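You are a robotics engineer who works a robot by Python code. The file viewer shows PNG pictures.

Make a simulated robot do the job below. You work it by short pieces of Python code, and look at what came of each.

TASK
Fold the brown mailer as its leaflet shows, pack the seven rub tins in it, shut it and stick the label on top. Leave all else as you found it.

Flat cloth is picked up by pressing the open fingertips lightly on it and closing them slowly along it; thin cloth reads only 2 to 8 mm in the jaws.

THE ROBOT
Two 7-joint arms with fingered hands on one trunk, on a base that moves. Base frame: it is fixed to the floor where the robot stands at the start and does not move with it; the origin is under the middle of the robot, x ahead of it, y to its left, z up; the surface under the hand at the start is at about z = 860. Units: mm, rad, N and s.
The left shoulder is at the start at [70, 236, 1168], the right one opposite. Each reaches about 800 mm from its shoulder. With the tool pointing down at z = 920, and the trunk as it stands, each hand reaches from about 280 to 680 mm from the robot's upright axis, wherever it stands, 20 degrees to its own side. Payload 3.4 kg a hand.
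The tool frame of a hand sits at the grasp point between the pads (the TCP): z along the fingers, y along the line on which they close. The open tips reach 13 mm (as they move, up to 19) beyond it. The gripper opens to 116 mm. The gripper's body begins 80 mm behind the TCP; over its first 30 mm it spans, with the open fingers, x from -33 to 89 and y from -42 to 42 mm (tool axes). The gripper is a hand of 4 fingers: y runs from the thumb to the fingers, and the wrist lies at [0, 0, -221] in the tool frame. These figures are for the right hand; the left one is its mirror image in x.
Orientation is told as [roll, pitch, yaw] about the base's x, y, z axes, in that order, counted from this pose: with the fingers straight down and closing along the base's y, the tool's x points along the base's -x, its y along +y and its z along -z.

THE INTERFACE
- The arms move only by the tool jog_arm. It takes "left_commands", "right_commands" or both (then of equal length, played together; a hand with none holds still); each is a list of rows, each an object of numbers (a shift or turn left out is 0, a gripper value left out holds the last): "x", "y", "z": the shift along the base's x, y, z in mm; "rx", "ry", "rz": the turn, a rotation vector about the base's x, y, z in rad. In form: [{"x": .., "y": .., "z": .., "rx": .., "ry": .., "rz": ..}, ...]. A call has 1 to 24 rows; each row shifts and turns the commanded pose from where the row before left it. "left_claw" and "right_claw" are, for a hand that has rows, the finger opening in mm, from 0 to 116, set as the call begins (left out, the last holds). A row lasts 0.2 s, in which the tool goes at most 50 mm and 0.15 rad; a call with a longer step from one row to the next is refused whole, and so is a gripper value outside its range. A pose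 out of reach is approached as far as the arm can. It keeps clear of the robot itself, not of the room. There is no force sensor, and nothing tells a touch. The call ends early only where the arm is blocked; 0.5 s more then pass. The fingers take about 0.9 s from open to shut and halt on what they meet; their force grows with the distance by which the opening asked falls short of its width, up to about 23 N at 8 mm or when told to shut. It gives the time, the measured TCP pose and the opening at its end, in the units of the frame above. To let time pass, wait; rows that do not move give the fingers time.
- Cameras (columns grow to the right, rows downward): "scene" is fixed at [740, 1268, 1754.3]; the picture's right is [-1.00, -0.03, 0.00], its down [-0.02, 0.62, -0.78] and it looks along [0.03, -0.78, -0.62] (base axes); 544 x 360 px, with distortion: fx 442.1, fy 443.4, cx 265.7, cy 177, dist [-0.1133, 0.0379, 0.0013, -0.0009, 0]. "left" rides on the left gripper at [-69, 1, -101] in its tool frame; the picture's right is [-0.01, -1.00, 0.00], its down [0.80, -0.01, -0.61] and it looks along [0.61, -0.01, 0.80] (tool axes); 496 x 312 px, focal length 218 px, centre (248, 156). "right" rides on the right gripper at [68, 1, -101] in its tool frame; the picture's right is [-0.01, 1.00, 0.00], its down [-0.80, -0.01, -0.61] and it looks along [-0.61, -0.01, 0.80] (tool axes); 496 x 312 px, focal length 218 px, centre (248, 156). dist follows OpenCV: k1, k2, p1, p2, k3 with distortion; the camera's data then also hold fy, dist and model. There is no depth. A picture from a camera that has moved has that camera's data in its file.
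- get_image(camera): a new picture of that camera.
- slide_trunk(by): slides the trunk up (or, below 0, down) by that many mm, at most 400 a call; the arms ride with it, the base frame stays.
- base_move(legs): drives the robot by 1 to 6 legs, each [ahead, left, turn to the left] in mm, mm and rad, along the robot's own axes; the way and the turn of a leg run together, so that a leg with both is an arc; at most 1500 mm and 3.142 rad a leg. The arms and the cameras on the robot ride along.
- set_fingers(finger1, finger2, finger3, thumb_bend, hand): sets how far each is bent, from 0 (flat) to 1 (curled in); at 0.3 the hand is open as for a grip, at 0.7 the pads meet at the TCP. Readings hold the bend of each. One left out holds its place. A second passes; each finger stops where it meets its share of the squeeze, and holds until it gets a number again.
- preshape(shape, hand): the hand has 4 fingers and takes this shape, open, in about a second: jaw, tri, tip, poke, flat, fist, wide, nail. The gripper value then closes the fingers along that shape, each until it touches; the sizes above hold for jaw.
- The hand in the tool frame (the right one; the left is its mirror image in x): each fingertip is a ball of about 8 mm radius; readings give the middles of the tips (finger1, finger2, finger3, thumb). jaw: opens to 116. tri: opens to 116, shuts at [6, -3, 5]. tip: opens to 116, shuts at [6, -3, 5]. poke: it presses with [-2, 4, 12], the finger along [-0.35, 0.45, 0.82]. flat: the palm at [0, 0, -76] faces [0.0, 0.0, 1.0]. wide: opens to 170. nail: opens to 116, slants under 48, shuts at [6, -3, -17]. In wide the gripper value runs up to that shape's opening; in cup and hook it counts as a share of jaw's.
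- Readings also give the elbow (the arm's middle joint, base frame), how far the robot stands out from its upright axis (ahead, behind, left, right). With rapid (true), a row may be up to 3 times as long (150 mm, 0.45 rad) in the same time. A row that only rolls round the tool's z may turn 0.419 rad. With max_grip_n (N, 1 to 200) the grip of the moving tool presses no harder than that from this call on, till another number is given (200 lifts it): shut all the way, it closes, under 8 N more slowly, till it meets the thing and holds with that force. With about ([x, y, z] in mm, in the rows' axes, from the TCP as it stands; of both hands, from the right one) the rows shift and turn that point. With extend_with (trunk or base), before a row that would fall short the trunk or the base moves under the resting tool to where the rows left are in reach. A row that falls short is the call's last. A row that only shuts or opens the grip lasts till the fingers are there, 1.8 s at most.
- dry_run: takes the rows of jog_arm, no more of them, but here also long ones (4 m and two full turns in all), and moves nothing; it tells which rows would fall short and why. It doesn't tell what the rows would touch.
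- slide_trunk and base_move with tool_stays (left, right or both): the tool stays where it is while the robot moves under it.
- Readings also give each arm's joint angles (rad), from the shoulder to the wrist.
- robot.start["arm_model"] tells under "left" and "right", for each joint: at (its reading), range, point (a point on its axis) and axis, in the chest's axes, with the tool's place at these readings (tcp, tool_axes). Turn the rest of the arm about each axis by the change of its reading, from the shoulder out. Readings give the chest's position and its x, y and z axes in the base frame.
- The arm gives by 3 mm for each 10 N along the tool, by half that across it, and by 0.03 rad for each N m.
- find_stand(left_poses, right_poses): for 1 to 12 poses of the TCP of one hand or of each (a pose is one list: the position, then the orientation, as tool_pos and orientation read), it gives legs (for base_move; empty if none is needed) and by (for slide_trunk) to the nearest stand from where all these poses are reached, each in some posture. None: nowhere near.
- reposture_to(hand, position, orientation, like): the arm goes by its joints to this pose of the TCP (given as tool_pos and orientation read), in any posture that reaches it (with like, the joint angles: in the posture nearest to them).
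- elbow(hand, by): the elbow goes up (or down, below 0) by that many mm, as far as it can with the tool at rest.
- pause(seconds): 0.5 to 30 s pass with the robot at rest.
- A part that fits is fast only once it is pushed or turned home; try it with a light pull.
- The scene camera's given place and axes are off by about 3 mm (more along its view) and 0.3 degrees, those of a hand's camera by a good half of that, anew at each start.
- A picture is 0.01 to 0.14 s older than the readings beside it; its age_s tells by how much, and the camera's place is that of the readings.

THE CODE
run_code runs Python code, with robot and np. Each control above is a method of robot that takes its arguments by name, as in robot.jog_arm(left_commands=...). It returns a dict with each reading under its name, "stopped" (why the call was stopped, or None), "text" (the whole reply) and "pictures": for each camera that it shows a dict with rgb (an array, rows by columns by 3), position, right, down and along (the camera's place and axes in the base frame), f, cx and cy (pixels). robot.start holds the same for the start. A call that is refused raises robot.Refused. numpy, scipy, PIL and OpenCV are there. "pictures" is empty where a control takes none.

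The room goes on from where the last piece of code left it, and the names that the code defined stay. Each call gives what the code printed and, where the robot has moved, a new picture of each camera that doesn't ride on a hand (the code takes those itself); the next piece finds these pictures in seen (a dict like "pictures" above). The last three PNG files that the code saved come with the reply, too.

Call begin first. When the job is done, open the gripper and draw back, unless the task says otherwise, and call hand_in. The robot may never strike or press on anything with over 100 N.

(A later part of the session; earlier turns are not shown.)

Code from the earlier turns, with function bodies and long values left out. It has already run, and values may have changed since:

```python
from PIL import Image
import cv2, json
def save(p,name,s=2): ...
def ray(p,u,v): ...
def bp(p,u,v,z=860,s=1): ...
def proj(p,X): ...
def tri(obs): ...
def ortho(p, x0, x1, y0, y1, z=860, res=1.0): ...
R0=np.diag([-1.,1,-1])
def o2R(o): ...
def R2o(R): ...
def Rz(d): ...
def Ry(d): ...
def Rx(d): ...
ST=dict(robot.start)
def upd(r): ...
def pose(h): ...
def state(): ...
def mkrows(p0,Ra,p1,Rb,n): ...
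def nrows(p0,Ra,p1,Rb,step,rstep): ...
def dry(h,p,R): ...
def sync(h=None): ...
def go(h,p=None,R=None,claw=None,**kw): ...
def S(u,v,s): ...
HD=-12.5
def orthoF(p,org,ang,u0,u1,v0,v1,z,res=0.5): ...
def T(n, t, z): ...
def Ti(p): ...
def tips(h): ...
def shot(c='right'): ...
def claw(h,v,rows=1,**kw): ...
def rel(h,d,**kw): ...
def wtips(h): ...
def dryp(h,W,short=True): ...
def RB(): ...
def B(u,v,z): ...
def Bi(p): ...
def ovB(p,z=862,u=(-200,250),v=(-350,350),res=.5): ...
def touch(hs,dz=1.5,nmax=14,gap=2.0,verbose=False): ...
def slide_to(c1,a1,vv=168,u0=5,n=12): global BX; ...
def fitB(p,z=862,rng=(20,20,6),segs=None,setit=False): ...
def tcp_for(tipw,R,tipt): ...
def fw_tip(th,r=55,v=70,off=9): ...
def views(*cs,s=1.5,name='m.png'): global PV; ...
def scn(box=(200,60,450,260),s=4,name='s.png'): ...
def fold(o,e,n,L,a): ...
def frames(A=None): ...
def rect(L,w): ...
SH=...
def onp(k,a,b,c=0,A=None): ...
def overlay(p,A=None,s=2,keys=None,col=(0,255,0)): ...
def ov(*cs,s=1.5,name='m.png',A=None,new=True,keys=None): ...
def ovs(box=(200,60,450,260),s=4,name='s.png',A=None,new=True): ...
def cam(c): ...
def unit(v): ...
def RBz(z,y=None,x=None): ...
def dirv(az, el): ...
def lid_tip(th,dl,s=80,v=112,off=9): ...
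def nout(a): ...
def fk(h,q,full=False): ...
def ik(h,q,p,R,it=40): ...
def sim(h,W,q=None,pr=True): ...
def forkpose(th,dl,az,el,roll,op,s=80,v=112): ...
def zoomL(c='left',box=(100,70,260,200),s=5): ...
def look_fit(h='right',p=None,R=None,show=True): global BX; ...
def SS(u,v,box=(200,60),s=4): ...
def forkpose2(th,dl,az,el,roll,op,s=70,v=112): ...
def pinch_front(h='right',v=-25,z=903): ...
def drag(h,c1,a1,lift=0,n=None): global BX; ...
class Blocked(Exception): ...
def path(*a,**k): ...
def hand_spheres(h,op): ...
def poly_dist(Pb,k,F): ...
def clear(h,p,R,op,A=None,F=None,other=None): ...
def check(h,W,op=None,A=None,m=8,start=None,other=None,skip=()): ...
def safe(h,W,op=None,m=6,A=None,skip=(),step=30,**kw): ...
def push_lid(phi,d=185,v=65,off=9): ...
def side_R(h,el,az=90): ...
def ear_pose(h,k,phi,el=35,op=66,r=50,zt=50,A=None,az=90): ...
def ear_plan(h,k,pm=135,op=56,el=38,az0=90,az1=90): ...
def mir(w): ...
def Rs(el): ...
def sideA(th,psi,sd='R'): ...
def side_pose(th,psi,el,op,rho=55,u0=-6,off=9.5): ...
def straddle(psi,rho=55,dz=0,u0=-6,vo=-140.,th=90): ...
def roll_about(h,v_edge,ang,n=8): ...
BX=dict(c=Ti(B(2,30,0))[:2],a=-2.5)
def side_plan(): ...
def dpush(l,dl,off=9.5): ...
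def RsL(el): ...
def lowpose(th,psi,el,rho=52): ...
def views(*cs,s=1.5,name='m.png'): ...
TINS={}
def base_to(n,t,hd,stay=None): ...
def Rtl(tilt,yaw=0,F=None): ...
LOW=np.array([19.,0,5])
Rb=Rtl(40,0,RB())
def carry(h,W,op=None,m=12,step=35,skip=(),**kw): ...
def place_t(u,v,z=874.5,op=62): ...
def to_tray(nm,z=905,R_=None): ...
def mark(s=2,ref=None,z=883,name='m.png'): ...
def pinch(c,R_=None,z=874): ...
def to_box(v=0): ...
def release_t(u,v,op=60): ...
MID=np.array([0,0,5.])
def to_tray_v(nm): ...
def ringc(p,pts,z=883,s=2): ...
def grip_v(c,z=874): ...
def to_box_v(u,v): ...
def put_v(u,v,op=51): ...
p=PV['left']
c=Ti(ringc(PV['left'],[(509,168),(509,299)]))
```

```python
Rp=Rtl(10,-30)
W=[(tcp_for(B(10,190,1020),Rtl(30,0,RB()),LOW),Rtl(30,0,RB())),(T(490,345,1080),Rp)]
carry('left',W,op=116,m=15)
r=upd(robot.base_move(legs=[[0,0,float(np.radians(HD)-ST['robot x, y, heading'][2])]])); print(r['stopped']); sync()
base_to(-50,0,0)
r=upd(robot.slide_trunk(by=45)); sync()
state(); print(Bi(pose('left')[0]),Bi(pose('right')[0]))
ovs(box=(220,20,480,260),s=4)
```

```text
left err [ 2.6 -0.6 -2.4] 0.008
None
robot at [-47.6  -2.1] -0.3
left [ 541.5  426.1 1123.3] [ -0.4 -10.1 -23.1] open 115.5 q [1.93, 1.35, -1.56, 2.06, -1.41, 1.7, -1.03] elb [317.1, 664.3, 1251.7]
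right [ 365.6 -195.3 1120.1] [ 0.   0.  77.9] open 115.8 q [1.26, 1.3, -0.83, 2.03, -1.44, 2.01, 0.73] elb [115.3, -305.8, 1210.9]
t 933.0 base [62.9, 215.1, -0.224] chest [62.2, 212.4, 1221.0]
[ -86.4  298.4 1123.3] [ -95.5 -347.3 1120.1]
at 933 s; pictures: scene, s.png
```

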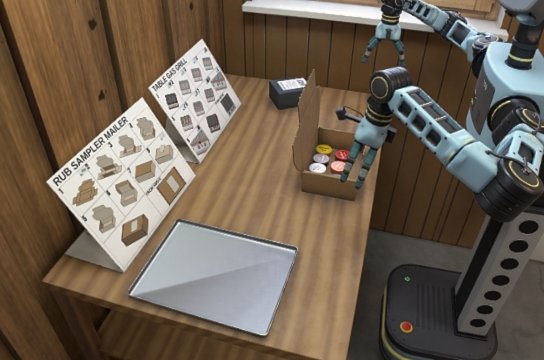

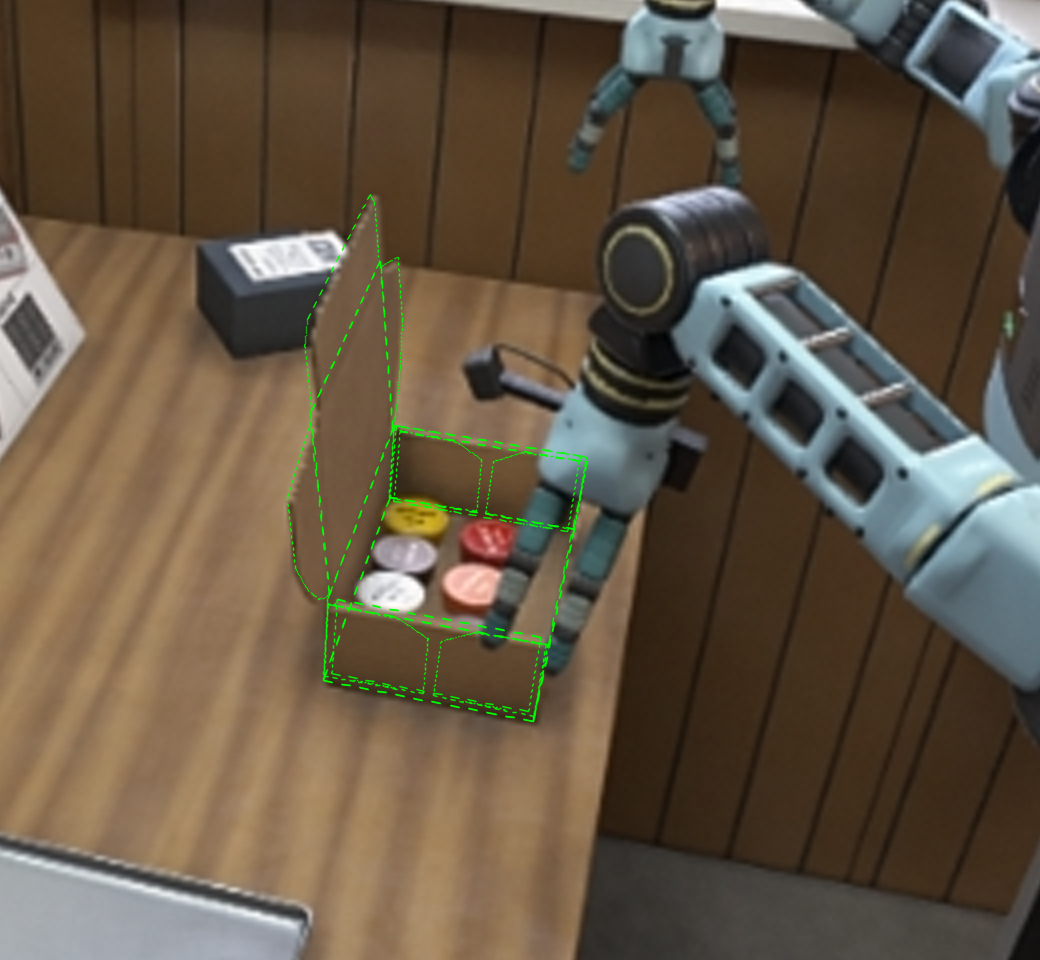

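```python
def Rhold(h,tilt=15):
    sg=1 if h=='left' else -1
    o,e,w,n=frames()['lid']
    z=-e*np.cos(np.radians(tilt))-sg*np.array([0,1.,0])*np.sin(np.radians(tilt))
    return RBz(z,y=[-1,0,0])
print((RB().T@Rhold('right',0)).round(2)); print((Rz(90)@R0).round(2))
for tilt,v in [(0,50),(15,50),(20,40)]:
    Rh=Rhold('right',tilt)
    W=[(tcp_for(onp('tuck',25,-270),Rh,MID),Rh),(tcp_for(onp('tuck',25,v),Rh,MID),Rh),(tcp_for(onp('tuck',15,v),Rh,MID),Rh)]
    print(tilt,v,check('right',W,op=60,m=8),dryp('right',W)); sim('right',W)
def flap_tip(h,phi,w=48,s=100,gap=9.5,A=None):
    k='dL' if h=='left' else 'dR'
    return onp(k,w,s,-gap,dict(A or {},**{k:phi}))
for name,Rp_ in [('camdown',RBz(dirv(-75,25),y=[-1,0,0])),('camdown2',RBz(dirv(-80,35),y=[-1,0,0])),('camup',side_R('left',20,80))]:
    print(name,(RB().T@Rp_).round(2).tolist())
    far=np.sign((RB().T@Rp_)[0,1]); up=np.sign(Rp_[2,0])
    tt=np.array([19*up,66*far,5])
    W=[(tcp_for(B(130,260,1060),Rp_,tt),Rp_)]+[(tcp_for(flap_tip('left',a),Rp_,tt),Rp_) for a in [-10,45,90,135]]
    print(dryp('left',W)); sim('left',W)
```

```text
[[ 0.  -1.  -0.1]
 [-1.  -0.   0. ]
 [ 0.   0.1 -1. ]]
[[-0. -1.  0.]
 [-1.  0.  0.]
 [ 0.  0. -1.]]
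0 50 True right hand would fall short: row 2, 3 (row 2: the arm is stretched; short by 205.0 mm and 0.0 rad; no clear posture reaches the last pose from here; it does with the base 200.0 mm ahead and 0.0 to the left; with extend_with the robot looks for a place from which the rows are in reach)
[1.71, 0.32, -1.3, 0.54, -1.74, 1.98, 0.26] err 0.001 elb [-151. -315. 1266.] wr [ 140. -270. 1343.]
[1.7, -0.2, -1.07, 0.55, -1.96, 1.89, 0.71] err 0.744 elb [-163. -176. 1268.] wr [  64.    5. 1364.]
[1.82, -0.22, -1.82, 0.44, -1.07, 1.84, 0.54] err 0.601 elb [-167. -169. 1279.] wr [  82.    2. 1317.]
15 50 True right hand would fall short: row 2, 3 (row 2: the arm is stretched; short by 146.0 mm and 0.0 rad; no clear posture reaches the last pose from here; it does with the base 100.0 mm ahead and 0.0 to the left; it does with the tool turned by [-0.14, -0.489, -0.14] rad about the base axes; with extend_with the robot looks for a place from which the rows are in reach)
[1.64, 0.39, -1.07, 0.52, -1.71, 1.98, 0.21] err 0.001 elb [-154. -337. 1253.] wr [ 139. -329. 1336.]
[1.73, -0.4, -1.75, 0.03, -1.07, 1.91, 0.15] err 0.242 elb [-185. -124. 1256.] wr [  93.  -10. 1306.]
[1.7, -0.4, -1.81, 0.03, -1.01, 1.89, 0.21] err 0.215 elb [-184. -124. 1245.] wr [  96.  -10. 1285.]
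20 40 True right hand would fall short: row 2, 3 (row 2: the arm is stretched; short by 100.0 mm and 0.0 rad; no clear posture reaches the last pose from here; it does with the base 100.0 mm ahead and 0.0 to the left; it does with the tool turned by [-0.122, -0.471, -0.175] rad about the base axes; with extend_with the robot looks for a place from which the rows are in reach)
[1.62, 0.41, -0.99, 0.51, -1.7, 1.97, 0.19] err 0.001 elb [-155. -343. 1249.] wr [ 138. -348. 1330.]
[1.8, -0.4, -1.28, 0.03, -1.43, 1.7, 0.31] err 0.138 elb [-191. -125. 1285.] wr [  85.  -11. 1347.]
[1.75, -0.4, -1.58, 0.03, -1.12, 1.75, 0.29] err 0.088 elb [-187. -123. 1264.] wr [  91.  -10. 1316.]
camdown [[-0.0, -0.97, 0.23], [-0.43, -0.21, -0.88], [0.9, -0.1, -0.42]]
every row is in reach
[1.37, 1.04, -1.57, 1.11, -0.41, 1.23, -0.17] err 0.000 elb [-286.  433. 1190.] wr [  13.  453. 1132.]
[1.33, 1.04, -1.59, 1.42, -0.45, 0.92, -0.09] err 0.000 elb [-288.  434. 1182.] wr [  -3.  359. 1106.]
[1.33, 1.2, -1.61, 1.67, -0.48, 0.83, -0.06] err 0.000 elb [-324.  455. 1191.] wr [ -47.  354. 1113.]
[1.34, 1.22, -1.63, 1.81, -0.53, 0.72, 0.02] err 0.000 elb [-330.  457. 1193.] wr [ -68.  323. 1116.]
[1.36, 1.13, -1.65, 1.82, -0.57, 0.63, 0.09] err 0.000 elb [-308.  447. 1190.] wr [ -60.  286. 1115.]
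camdown2 [[-0.0, -0.99, 0.14], [-0.58, -0.12, -0.81], [0.81, -0.08, -0.57]]
every row is in reach
[1.46, 0.98, -1.58, 1.04, -0.61, 1.35, -0.08] err 0.000 elb [-270.  423. 1203.] wr [  32.  446. 1169.]
[1.42, 0.99, -1.6, 1.37, -0.66, 1.05, 0.06] err 0.000 elb [-274.  426. 1195.] wr [  17.  353. 1144.]
[1.44, 1.15, -1.62, 1.62, -0.69, 0.98, 0.13] err 0.000 elb [-310.  449. 1202.] wr [ -27.  348. 1150.]
[1.45, 1.17, -1.63, 1.77, -0.75, 0.88, 0.23] err 0.000 elb [-316.  452. 1204.] wr [ -48.  317. 1153.]
[1.46, 1.09, -1.65, 1.78, -0.79, 0.81, 0.31] err 0.000 elb [-295.  440. 1203.] wr [ -41.  280. 1152.]
camup [[-0.06, 0.98, 0.16], [0.34, 0.17, -0.93], [-0.94, -0.0, -0.34]]
every row is in reach
[0.82, 0.65, -0.25, 0.94, -1.27, 1.7, -3.0] err 0.004 elb [-263.  374. 1091.] wr [  27.  465. 1120.]
[0.6, 0.59, -0.26, 1.3, -1.31, 1.48, -2.86] err 0.000 elb [-289.  358. 1047.] wr [  12.  371. 1094.]
[0.42, 0.69, -0.2, 1.56, -1.25, 1.41, -2.78] err 0.000 elb [-331.  379. 1037.] wr [ -33.  366. 1101.]
[0.34, 0.7, -0.21, 1.71, -1.26, 1.32, -2.7] err 0.000 elb [-346.  382. 1031.] wr [ -53.  335. 1103.]
[0.39, 0.65, -0.3, 1.73, -1.32, 1.26, -2.65] err 0.000 elb [-333.  370. 1027.] wr [ -46.  298. 1102.]
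at 933 s; pictures: scene
```

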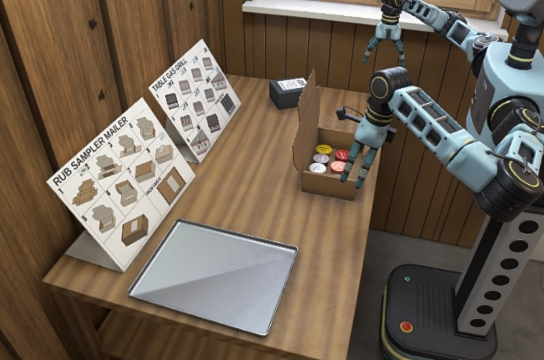

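```python
base_to(-2,-2,0)
def Rhold(h,tilt=18,fw=5):
    sg=1 if h=='left' else -1
    z=np.array([np.tan(np.radians(fw)),-sg*np.tan(np.radians(tilt)),-1])
    return RBz(z,y=[-1,0,0])
Rh=Rhold('right'); v=45
WH=[(tcp_for(onp('tuck',30,-270),Rh,MID),Rh),(tcp_for(onp('tuck',30,v),Rh,MID),Rh),(tcp_for(onp('tuck',18,v),Rh,MID),Rh)]
print(check('right',WH,op=70,m=12),dryp('right',WH)); sim('right',WH)
print(check('right',WH[-1:],op=0,m=20,start=WH[-1]))
RpL=RBz(dirv(-80,30),y=[-1,0,0]); ttL=np.array([19,-66,5.])
print((RB().T@RpL).round(2), Bi(tcp_for(B(0,0,0),RpL,ttL)))
W=[(tcp_for(B(130,270,1060),RpL,ttL),RpL)]+[(tcp_for(flap_tip('left',a),RpL,ttL),RpL) for a in [-15,0,45,90,135]]
print(dryp('left',W)); sim('left',W)
check('left',W,op=116,m=12,A=[{},{}]+[{'dL':a} for a in [0,45,90,135]],other=(*WH[-1],0))
```

```text
robot at [-1.7 -4.4] -0.2
True every row is in reach
[1.3, 0.77, -0.74, 1.37, -1.68, 1.91, 0.58] err 0.000 elb [-156. -430. 1184.] wr [  91. -340. 1339.]
[1.45, -0.02, -0.88, 1.02, -1.96, 1.77, 0.96] err 0.000 elb [ -99. -223. 1206.] wr [  91.  -25. 1339.]
[1.42, -0.01, -0.88, 1.05, -1.97, 1.76, 0.97] err 0.001 elb [ -99. -226. 1197.] wr [  89.  -25. 1327.]
  right wp 0 {'lid': (2, 'tipFc'), 'tuck': (-4, 'tipFc')}
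False
[[-0.  -1.   0.1]
 [-0.5 -0.1 -0.8]
 [ 0.9 -0.1 -0.5]] [-66.    5.3 -18.9]
every row is in reach
[1.45, 1.18, -1.62, 1.29, -0.5, 1.27, -0.12] err 0.000 elb [-270.  457. 1203.] wr [  31.  464. 1152.]
[1.41, 1.14, -1.65, 1.59, -0.56, 0.95, 0.01] err 0.000 elb [-262.  452. 1196.] wr [  19.  359. 1126.]
[1.41, 1.19, -1.66, 1.64, -0.56, 0.94, 0.01] err 0.000 elb [-274.  458. 1198.] wr [   7.  363. 1128.]
[1.42, 1.31, -1.67, 1.83, -0.6, 0.88, 0.05] err 0.000 elb [-303.  470. 1203.] wr [ -29.  356. 1133.]
[1.43, 1.33, -1.68, 1.96, -0.66, 0.78, 0.14] err 0.000 elb [-308.  472. 1204.] wr [ -50.  325. 1136.]
[1.44, 1.23, -1.7, 1.98, -0.71, 0.7, 0.23] err 0.000 elb [-283.  463. 1202.] wr [ -42.  288. 1135.]
  left wp 1 {'dL': (2, 'distTn')}
  left wp 2 {'dL': (-6, 'distTn')}
  left wp 3 {'dL': (0, 'tipTn')}
  left wp 4 {'dL': (0, 'tipTn')}
  left wp 5 {'dL': (0, 'tipTn')}
at 935 s; pictures: scene
```

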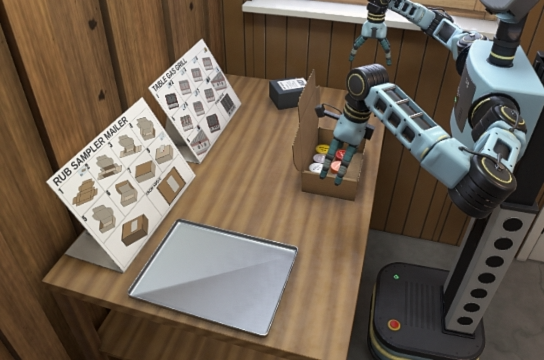

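```python
claw('right',80,rows=2)
carry('right',[(tcp_for(onp('tuck',35,-290)+B(-100,0,0)-B(0,0,0),Rh,MID),Rh),(tcp_for(onp('tuck',30,-230),Rh,MID),Rh)],op=80,m=12,fine=True)
ov('right',s=2); state()
```

```text
left [ 589.1  417.2 1123. ] [ -0.4 -10.2 -23.1] open 115.5 q [1.94, 1.35, -1.56, 2.06, -1.41, 1.7, -1.03] elb [362.5, 657.1, 1249.7]
right [ 594.  -137.7 1129.3] [ -4.7 -17.9  75.1] open 81.8 q [1.39, 0.77, -0.91, 1.42, -1.59, 1.82, 0.68] elb [292.1, -260.2, 1201.8]
t 939.4 base [107.3, 203.1, -0.221] chest [108.6, 202.8, 1219.7]
at 939 s; pictures: scene, m.png
```

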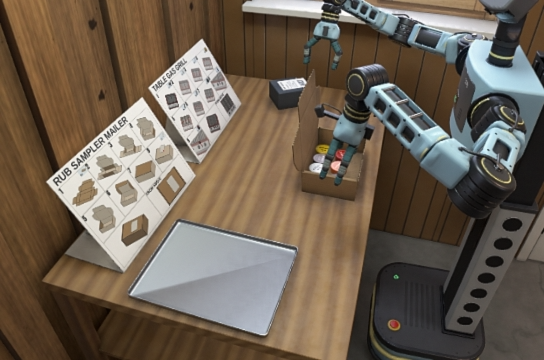

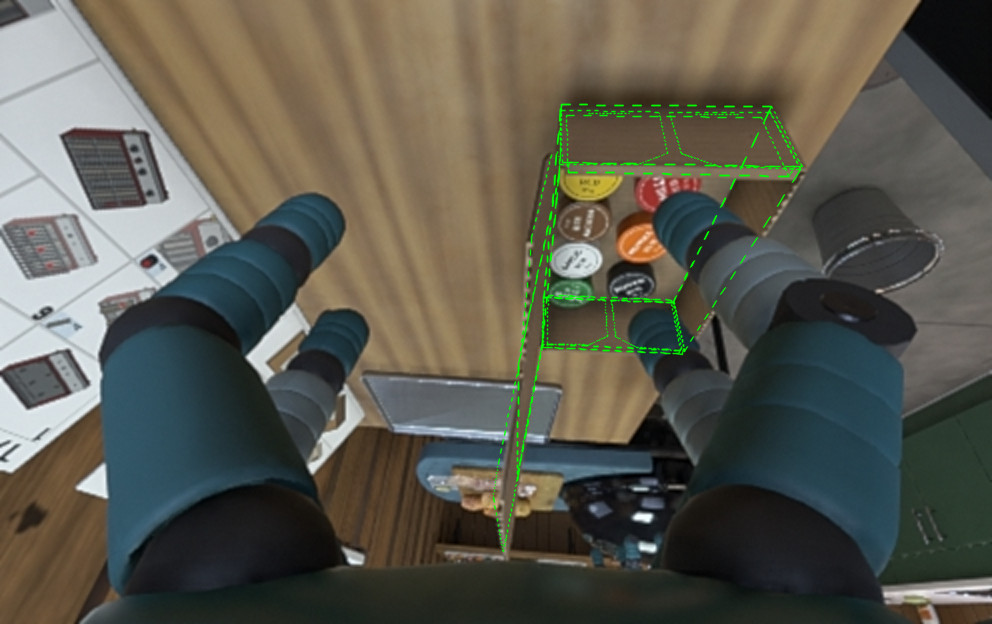

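```python
carry('right',WH[1:],op=80,m=12,step=25,fine=True)
views('right',s=1.5,name='a.png')
claw('right',20,rows=2); claw('right',0,rows=1)
print(ST['right_opening'],[Bi(w).round(1) for w in wtips('right')])
claw('left',80,rows=2); print(tips('left'))
RpL=RBz(dirv(-85,30),y=[-1,0,0]); ttL=np.array([19,-48,5.])
W=[(tcp_for(B(125,280,1070),RpL,ttL),RpL),(tcp_for(flap_tip('left',-18),RpL,ttL),RpL)]
carry('left',W,op=80,m=4,step=25,fine=True)
ov('left','right',s=1.5)
```

```text
0.8 [array([  99.3,   26.5, 1103.6]), array([  99.9,   62.3, 1117.7]), array([ 113.3,   62.1, 1118.5]), array([ 112.1,   27.1, 1106.9])]
[[-19.2  48.4   3.5]
 [ 19.   47.    5.1]
 [ 19.7 -48.    4.3]
 [-18.3 -47.8   4.9]]
at 956 s; pictures: scene, a.png, m.png
```

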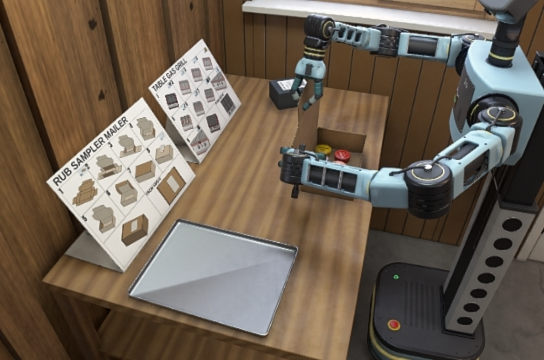

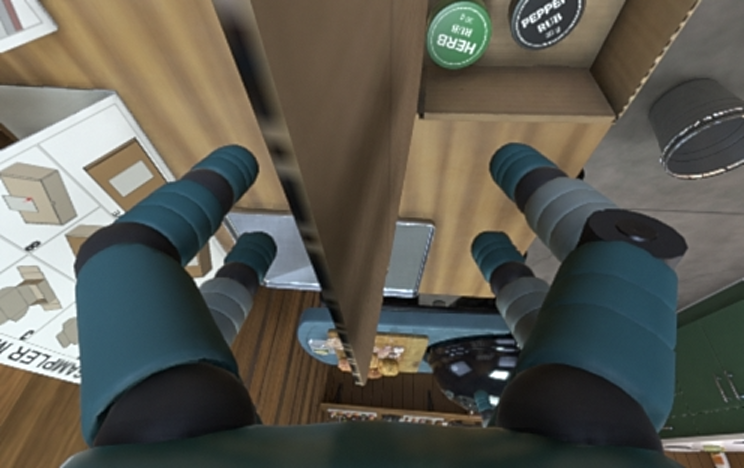

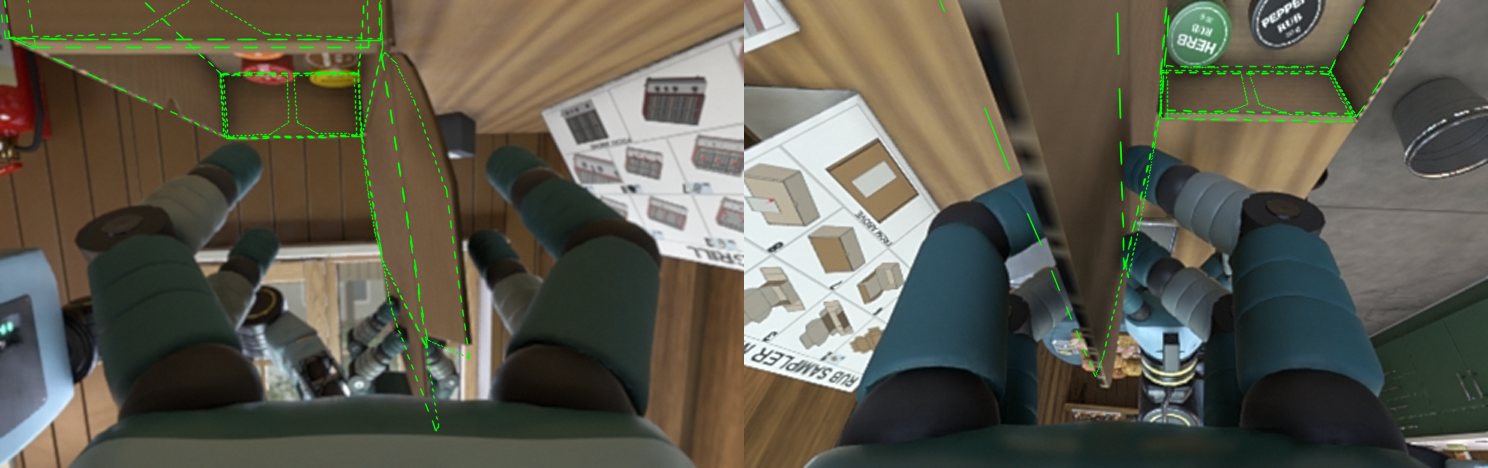

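```python
def swing(h,angs,Rp_,tt,w=46,s=100,**kw):
    W=[(tcp_for(flap_tip(h,a,w,s),Rp_,tt),Rp_) for a in angs]
    t=dryp(h,W); assert t.startswith('every'),t
    path(**{'L' if h=='left' else 'Rr':W},step=9,**kw)
    print([Bi(x).round(1) for x in wtips(h)])
swing('left',[0,15,30,45,60,75],RpL,ttL)
ov('left','right',s=1.5,A={'dL':75})
```

```text
[array([ -39.1,  157.1, 1007.1]), array([ -37.7,  136.9, 1039.5]), array([  56.1,  143.3, 1043.7]), array([  56.9,  162. , 1011.2])]
at 959 s; pictures: scene, m.png
```

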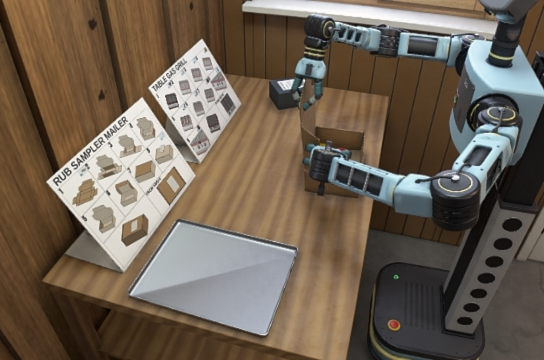

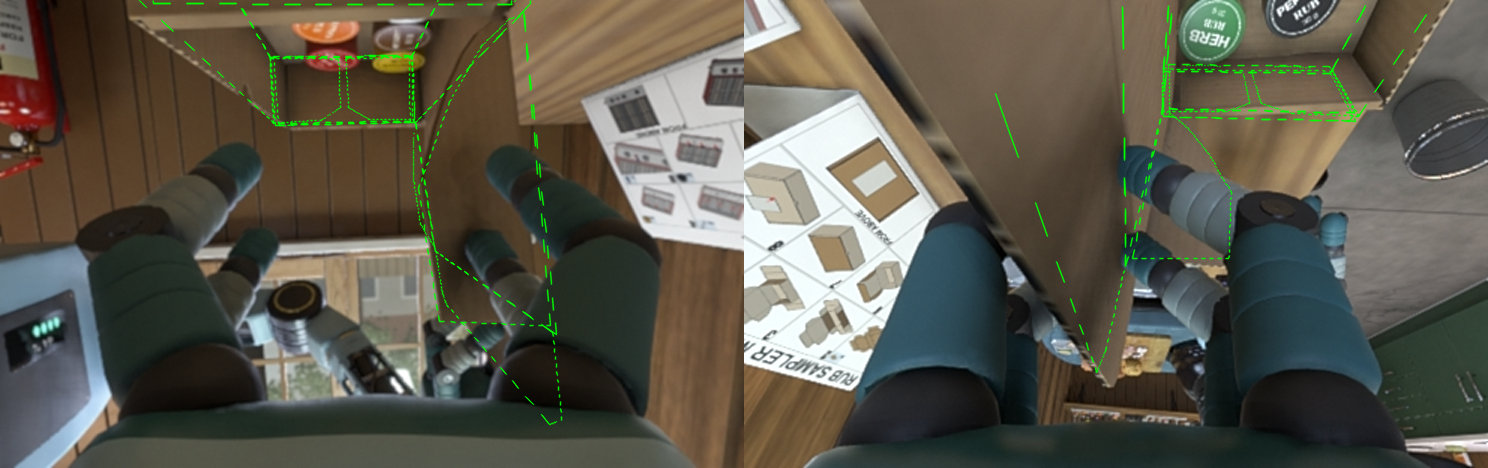

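```python
ov('left',s=2.5,A={'dL':75},name='a.png'); ov('right',s=2.5,A={'dL':75},name='b.png'); ovs(box=(260,50,400,210),s=6,A={'dL':75})
```

```text
at 959 s; pictures: a.png, b.png, s.png
```

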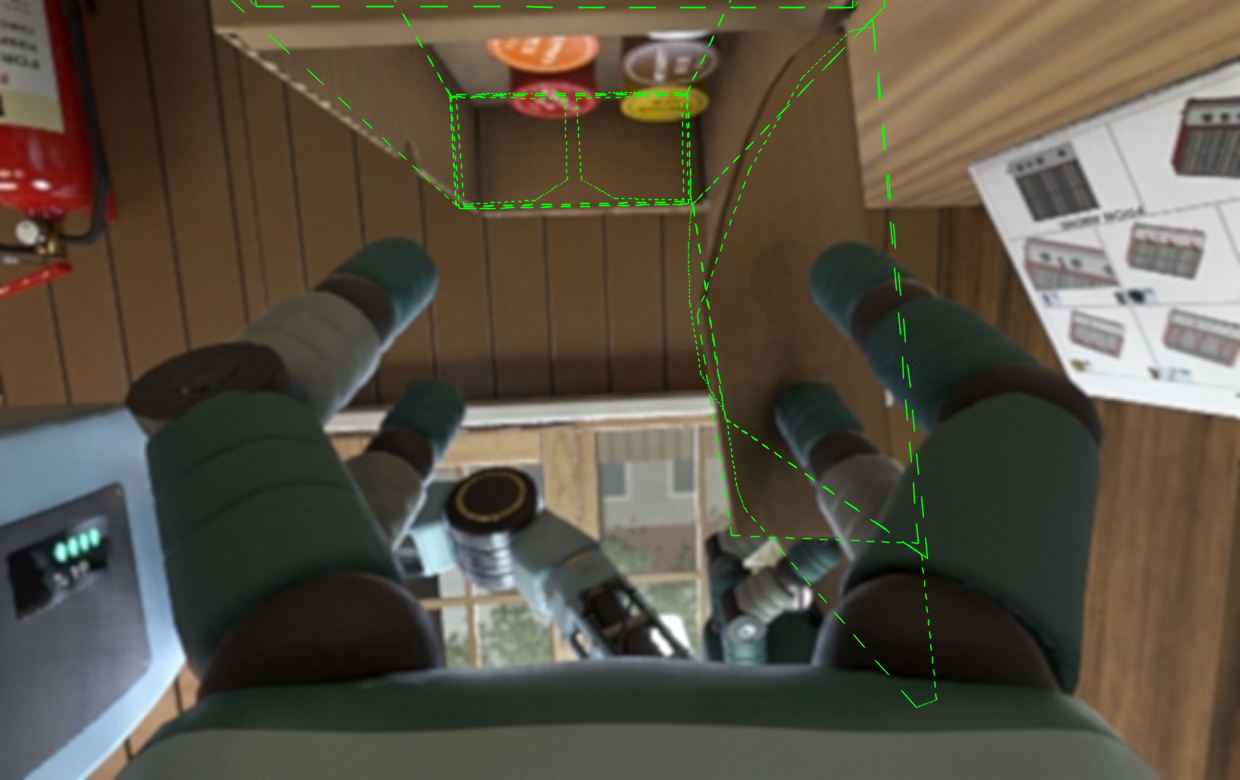

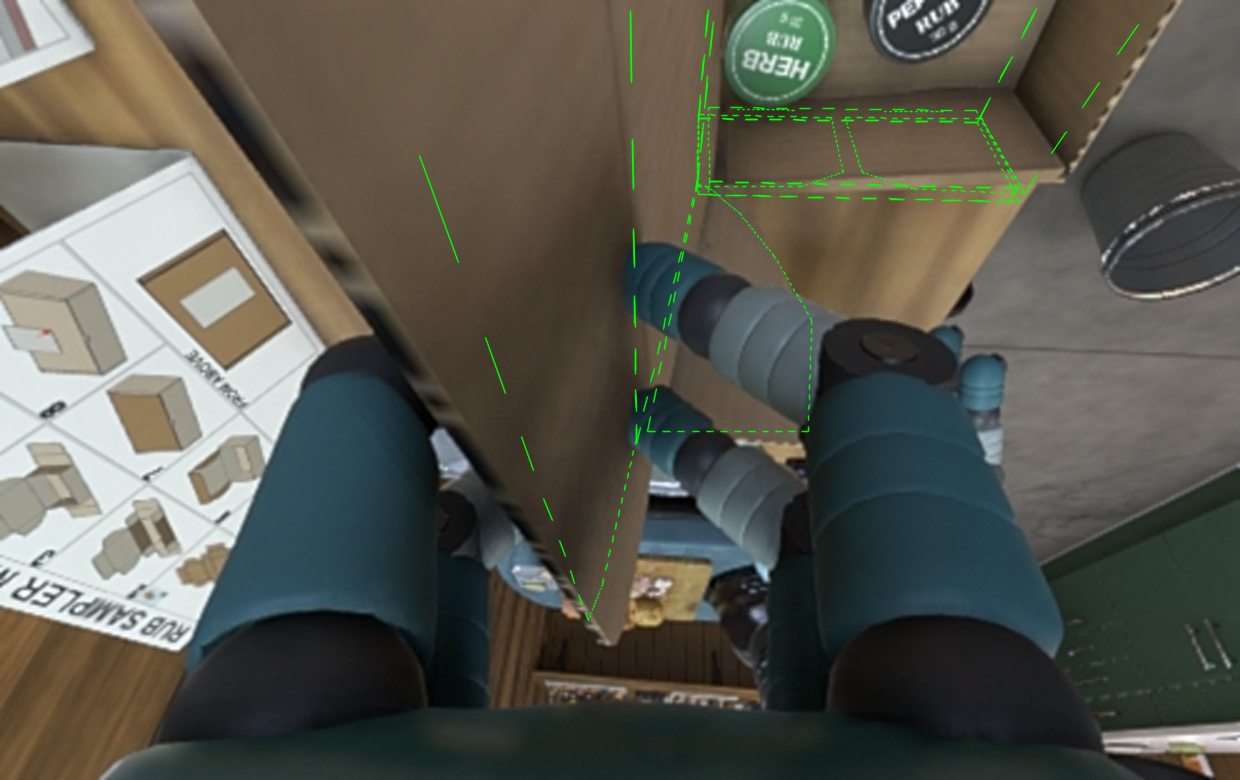

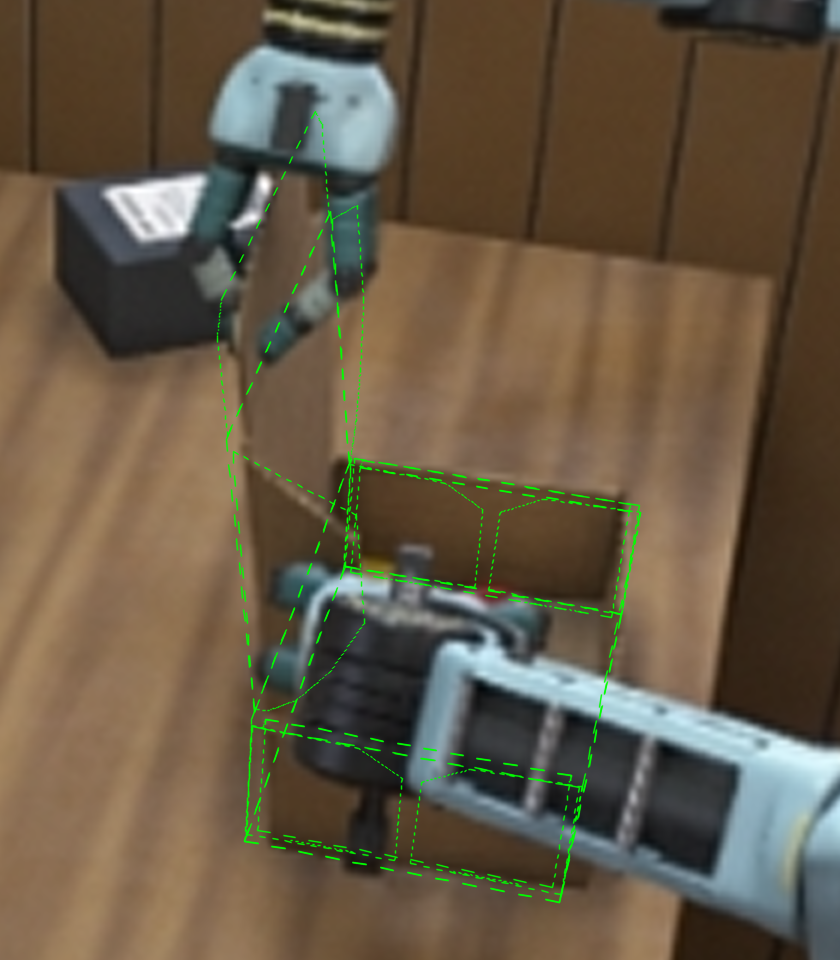

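```python
from scipy.optimize import least_squares
def fitP(obs,apply=True):
    """obs: (cam dict, px, py, scale, (u,v,z) or callable)"""
    b0=dict(c=BX['c'].copy(),a=BX['a'])
    def res(x):
        BX['c']=np.array(x[:2]); BX['a']=x[2]; r=[]
        for p,px,py,s,P in obs:
            q=np.ravel(proj(p,B(*P))); r+=list(q-np.array([(px+.5)/s-.5,(py+.5)/s-.5]))
        return np.array(r)
    o=least_squares(res,np.r_[b0['c'],b0['a']]); print('fit',o.x.round(1),'res',res(o.x).round(1))
    if not apply: BX.update(b0)
L_,R_=PV['left'],PV['right']
def sc(x,y,box,s): return (box[0]+(x+.5)/s-.5, box[1]+(y+.5)/s-.5)
fitP([(R_,1015,92,2.5,(-80.5,120.5,862)),(R_,1067,180,2.5,(-83,132,936)),(L_,480,212,2.5,(-80.5,-120.5,936)),(L_,706,208,2.5,(80.5,-120.5,936)),(L_,215,31,2.5,(-83,120.5,936))])
ov('left','right',s=2,A={'dL':70},new=False)
```

```text
fit [446.5   2.8   3.4] res [ 1.1 -2.6 -2.   1.8 -0.7 -1.6  0.1 -3.9 -0.4  1.3]
at 959 s; pictures: m.png
```

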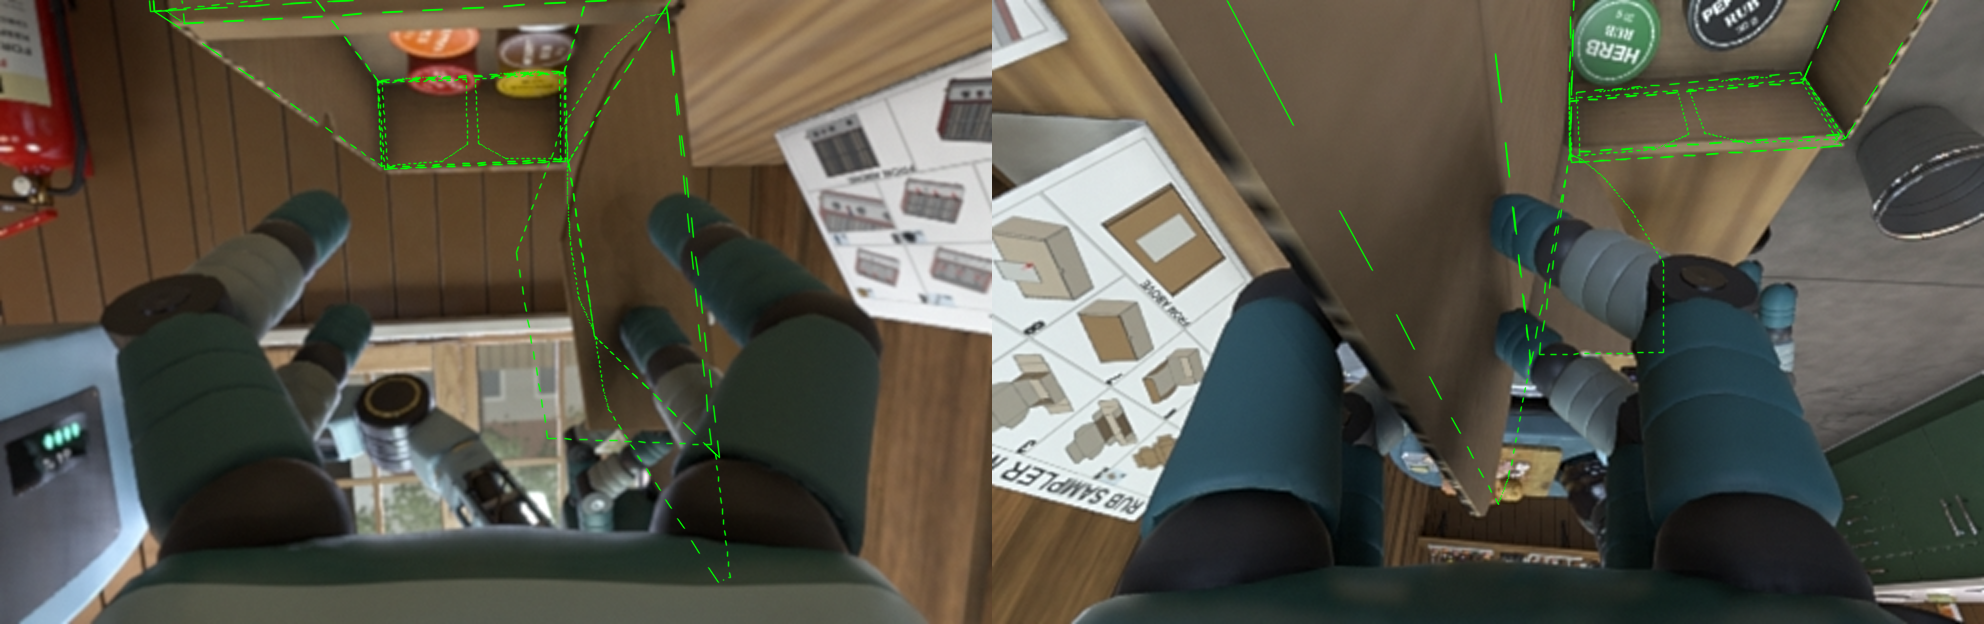

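```python
for k in ['lid','tuck','dL','f']: print(k,np.round(SH[k],0).tolist())
def lidc(P,A=None):
    o,e,w,n=frames(A)['lid']; d=Bi(P)-o; return np.array([d@e,d@w,d@n])
print([lidc(x).round(1) for x in wtips('left')]); print([lidc(x).round(1) for x in wtips('right')], tips('right'))
def flap_ang(P,sg=1):
    s,v,n=lidc(P); w=sg*v-121; r=np.hypot(w,n); return np.degrees(np.arctan2(n,w)+np.arcsin(9.5/r)), np.sqrt(r*r-90)
print([np.round(flap_ang(x),1) for x in wtips('left')[2:]])
```

```text
lid [[0, -121], [158, -121], [158, 121], [0, 121]]
tuck [[0, -118], [52, -118], [65, -105], [65, 105], [52, 118], [0, 118]]
dL [[0, 2], [8, 3], [25, 14], [45, 36], [66, 70], [66, 130], [3, 152]]
f [[0, -127], [73, -127], [73, 127], [0, 127]]
[array([ 53.8, 162.9, 113.8]), array([ 85.8, 142.6, 119. ]), array([103. , 139.3,  26.5]), array([ 71.2, 157.9,  19.3])]
[array([169.2,  18.6,   3.3]), array([181.7,  54.5,   3.1]), array([183.5,  52.7,  -8.1]), array([172.3,  17.4,  -8.9])] [[ 19.1   5.7   3.8]
 [-18.9   7.2   3.1]
 [-18.3  -4.3   3.7]
 [ 18.7  -7.    3.6]]
[array([72.5, 30.8]), array([40.8, 40.5])]
at 959 s; pictures: none, as the robot has not moved
```

```python
Image.fromarray(np.hstack([cv2.resize(np.asarray(PV['left']['rgb'])[0:240,260:420].astype(np.uint8),None,fx=4,fy=4,interpolation=cv2.INTER_CUBIC),cv2.resize(np.asarray(PV['right']['rgb'])[40:280,220:380].astype(np.uint8),None,fx=4,fy=4,interpolation=cv2.INTER_CUBIC)])).save('m.png')
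scn(box=(280,90,360,180),s=10)
```

```text
at 959 s; pictures: m.png, s.png
```

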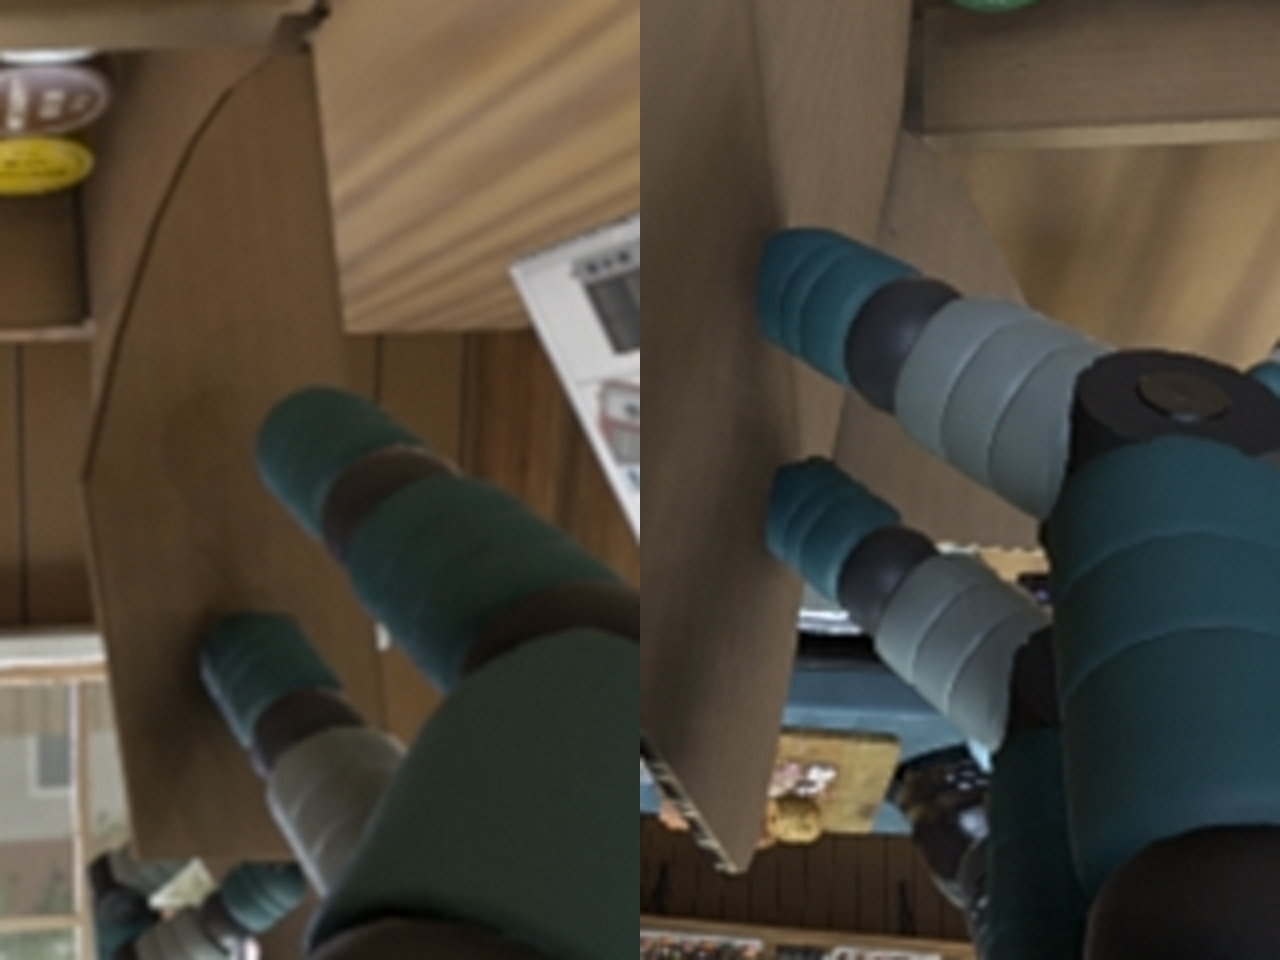

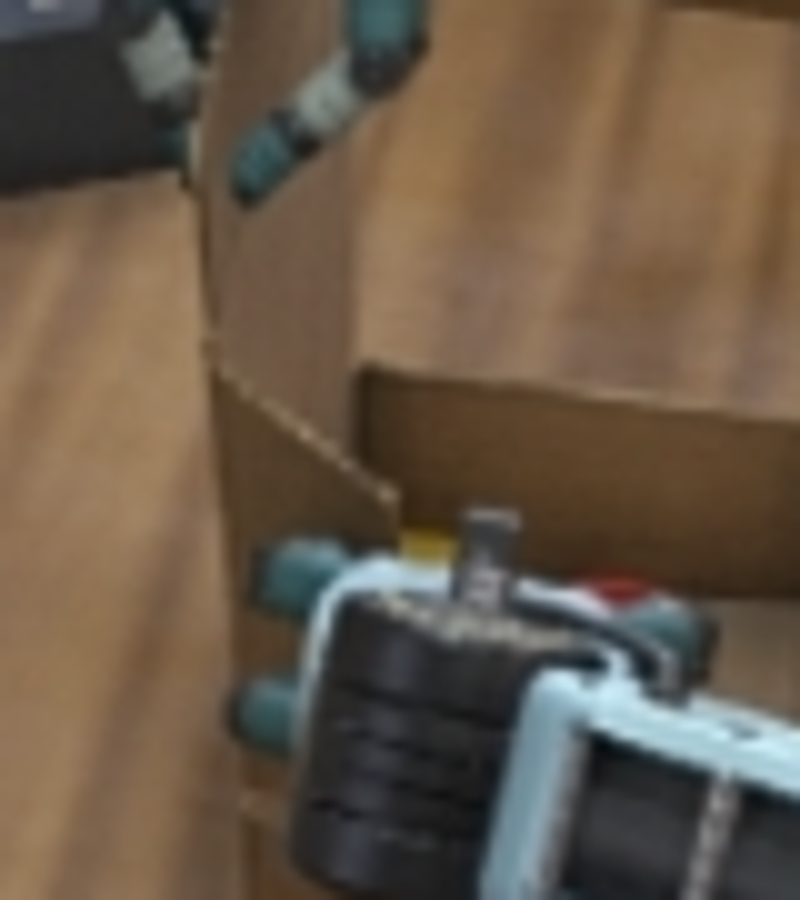

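```python
def px(x,y,x0,y0,s): return (x0+(x+.5)/s-.5,y0+(y+.5)/s-.5)
Sn=cam('scene')
X,e=tri([(PV['left'],*px(135,857,260,0,4)),(Sn,*px(398,495,280,90,10))]); print('corner',Bi(X).round(1),lidc(X).round(1),e)
X2,e=tri([(PV['right'],*px(742-640,870,220,40,4)),(Sn,*px(215,100,280,90,10))]); print('tuck corner?',lidc(X2).round(1),e)
X3,e=tri([(PV['right'],*px(800-640,610,220,40,4)),(Sn,*px(212,360,280,90,10))]); print('lid corner',lidc(X3).round(1),e)
for q in [px(310,50,260,0,4),px(345,330,260,0,4),px(385,720,260,0,4)]:
    o,d=ray(PV['left'],*q); a=lidc(o); b=lidc(o+d)-a; print('crease at v=121',(a+b*(121-a[1])/b[1]).round(1))
```

```text
corner [  51.4  147.1 1071.1] [127.4 147.1  50.1] [0.7, 0.7]
tuck corner? [227.   98.6  -0.4] [3.2, 3.2]
lid corner [163.7 131.6  -4.2] [4.5, 4.5]
crease at v=121 [  6.3 121.   -2.1]
crease at v=121 [ 51.5 121.   -2.5]
crease at v=121 [120.5 121.   -1.7]
at 959 s; pictures: none, as the robot has not moved
```

```python
RpL=RBz(dirv(-88,30),y=[-1,0,0])
W=[(tcp_for(flap_tip('left',a,w,100),RpL,ttL),RpL) for a,w in [(72,38),(85,43),(100,45),(115,45)]]
print(dryp('left',W)); check('left',W,op=80,m=10,skip=('dL',))
path(L=W,step=8)
print([lidc(x).round(1) for x in wtips('left')])
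ov('left','right',s=2,A={'dL':105}); scn(box=(280,90,360,180),s=10)
```

```text
every row is in reach
[array([ 50.7, 127. , 136.2]), array([ 83. , 106.6, 139.2]), array([ 97.2, 108.2,  48.3]), array([ 65.6, 127.8,  41.1])]
at 962 s; pictures: scene, m.png, s.png
```

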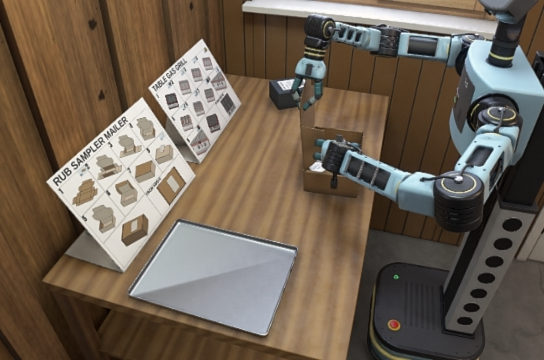

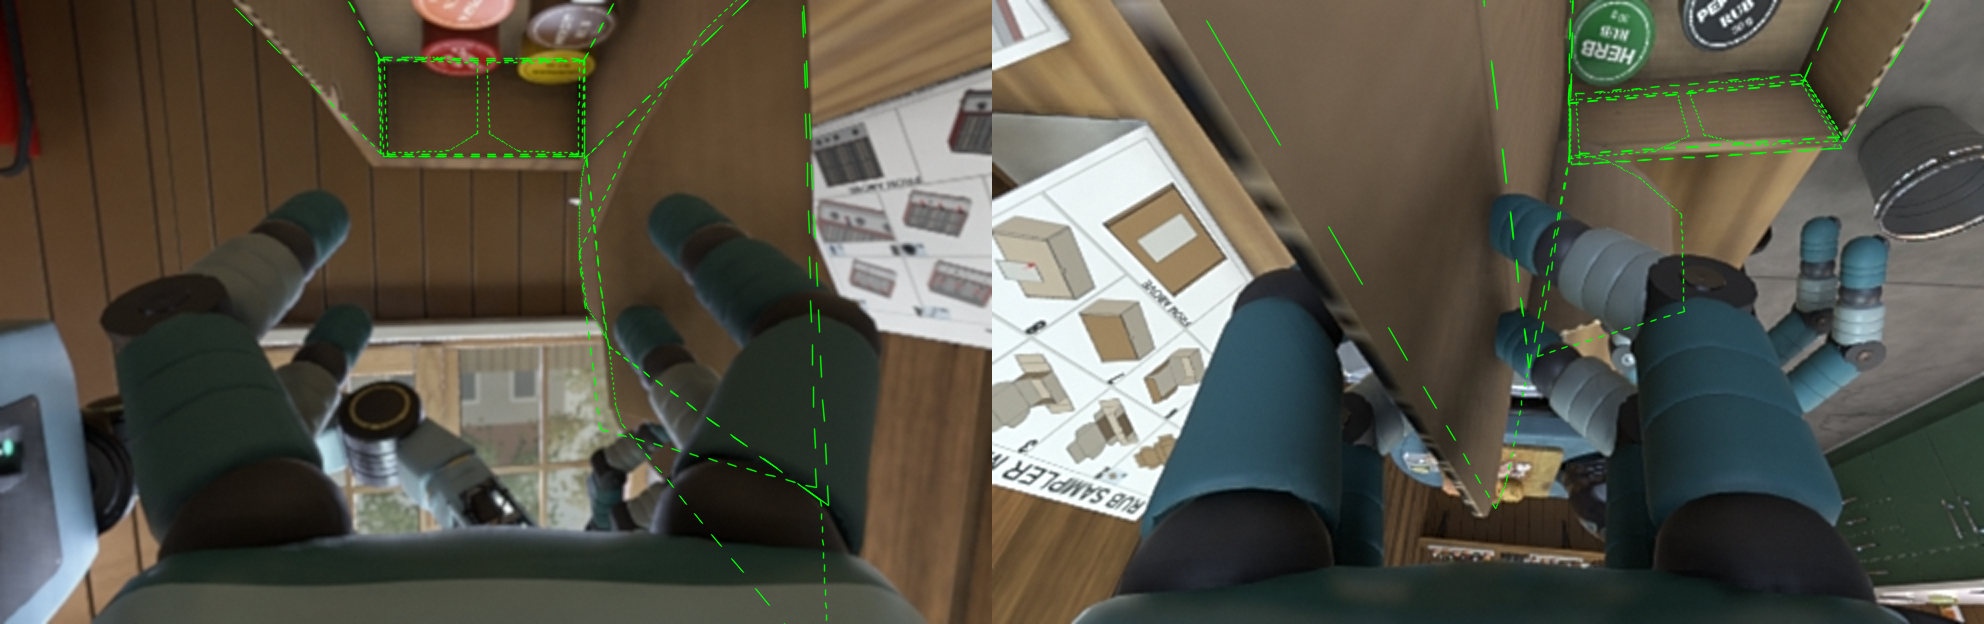

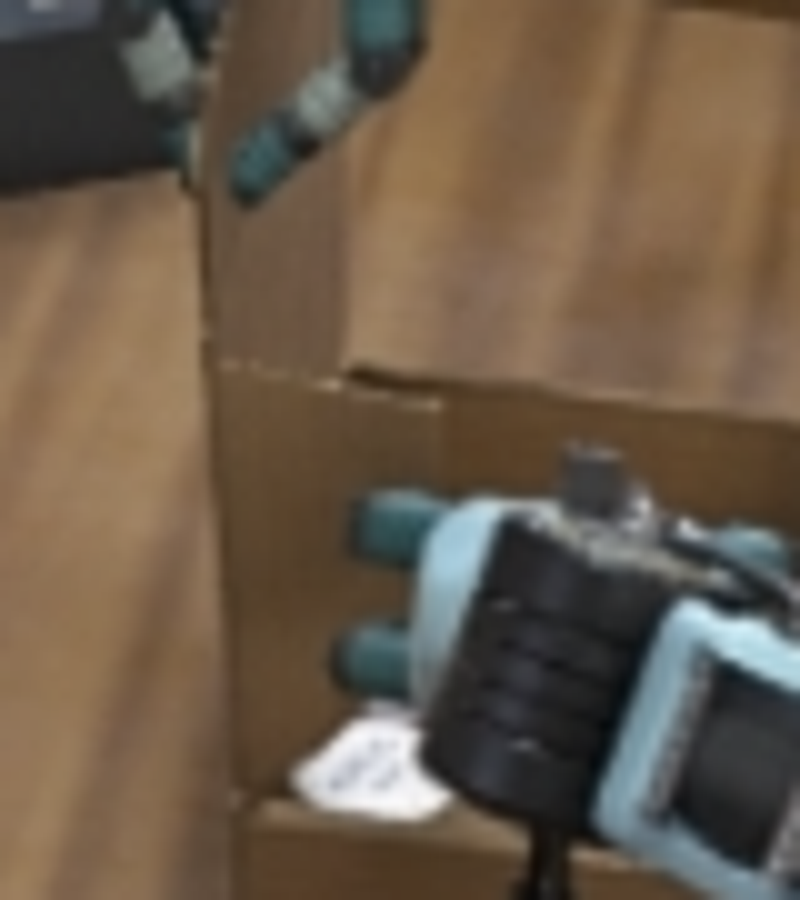

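```python
Sn=cam('scene')
X,e=tri([(PV['left'],*px(617,424,0,0,2)),(Sn,*px(440,402,280,90,10))]); print('corner',lidc(X).round(1),e)
swing('left',[122,130,138],RpL,ttL,w=44,fine=True)
print([lidc(x).round(1) for x in wtips('left')])
ov('left','right',s=2,A={'dL':135},name='a.png')
swing('left',[125,110,95,75],RpL,ttL,w=46)
ov('left','right',s=2,A={'dL':95}); scn(box=(280,90,360,180),s=10)
```

```text
corner [129.6 102.9  58.2] [0.7, 0.7]
[array([ -35.2,  111.8, 1007.7]), array([ -33.8,   91.5, 1040.1]), array([  61.7,   95.1, 1042. ]), array([  61. ,  112.7, 1009.5])]
[array([ 52.6, 111.8, 127.1]), array([ 84.8,  91.5, 130.2]), array([100. ,  95.1,  35.9]), array([ 67.8, 112.7,  32. ])]
[array([ -40. ,  160.9, 1007.2]), array([ -38.6,  140.3, 1039.4]), array([  55.9,  142.8, 1041.3]), array([  56.2,  161.5, 1008.7])]
at 966 s; pictures: scene, a.png, m.png, s.png
```

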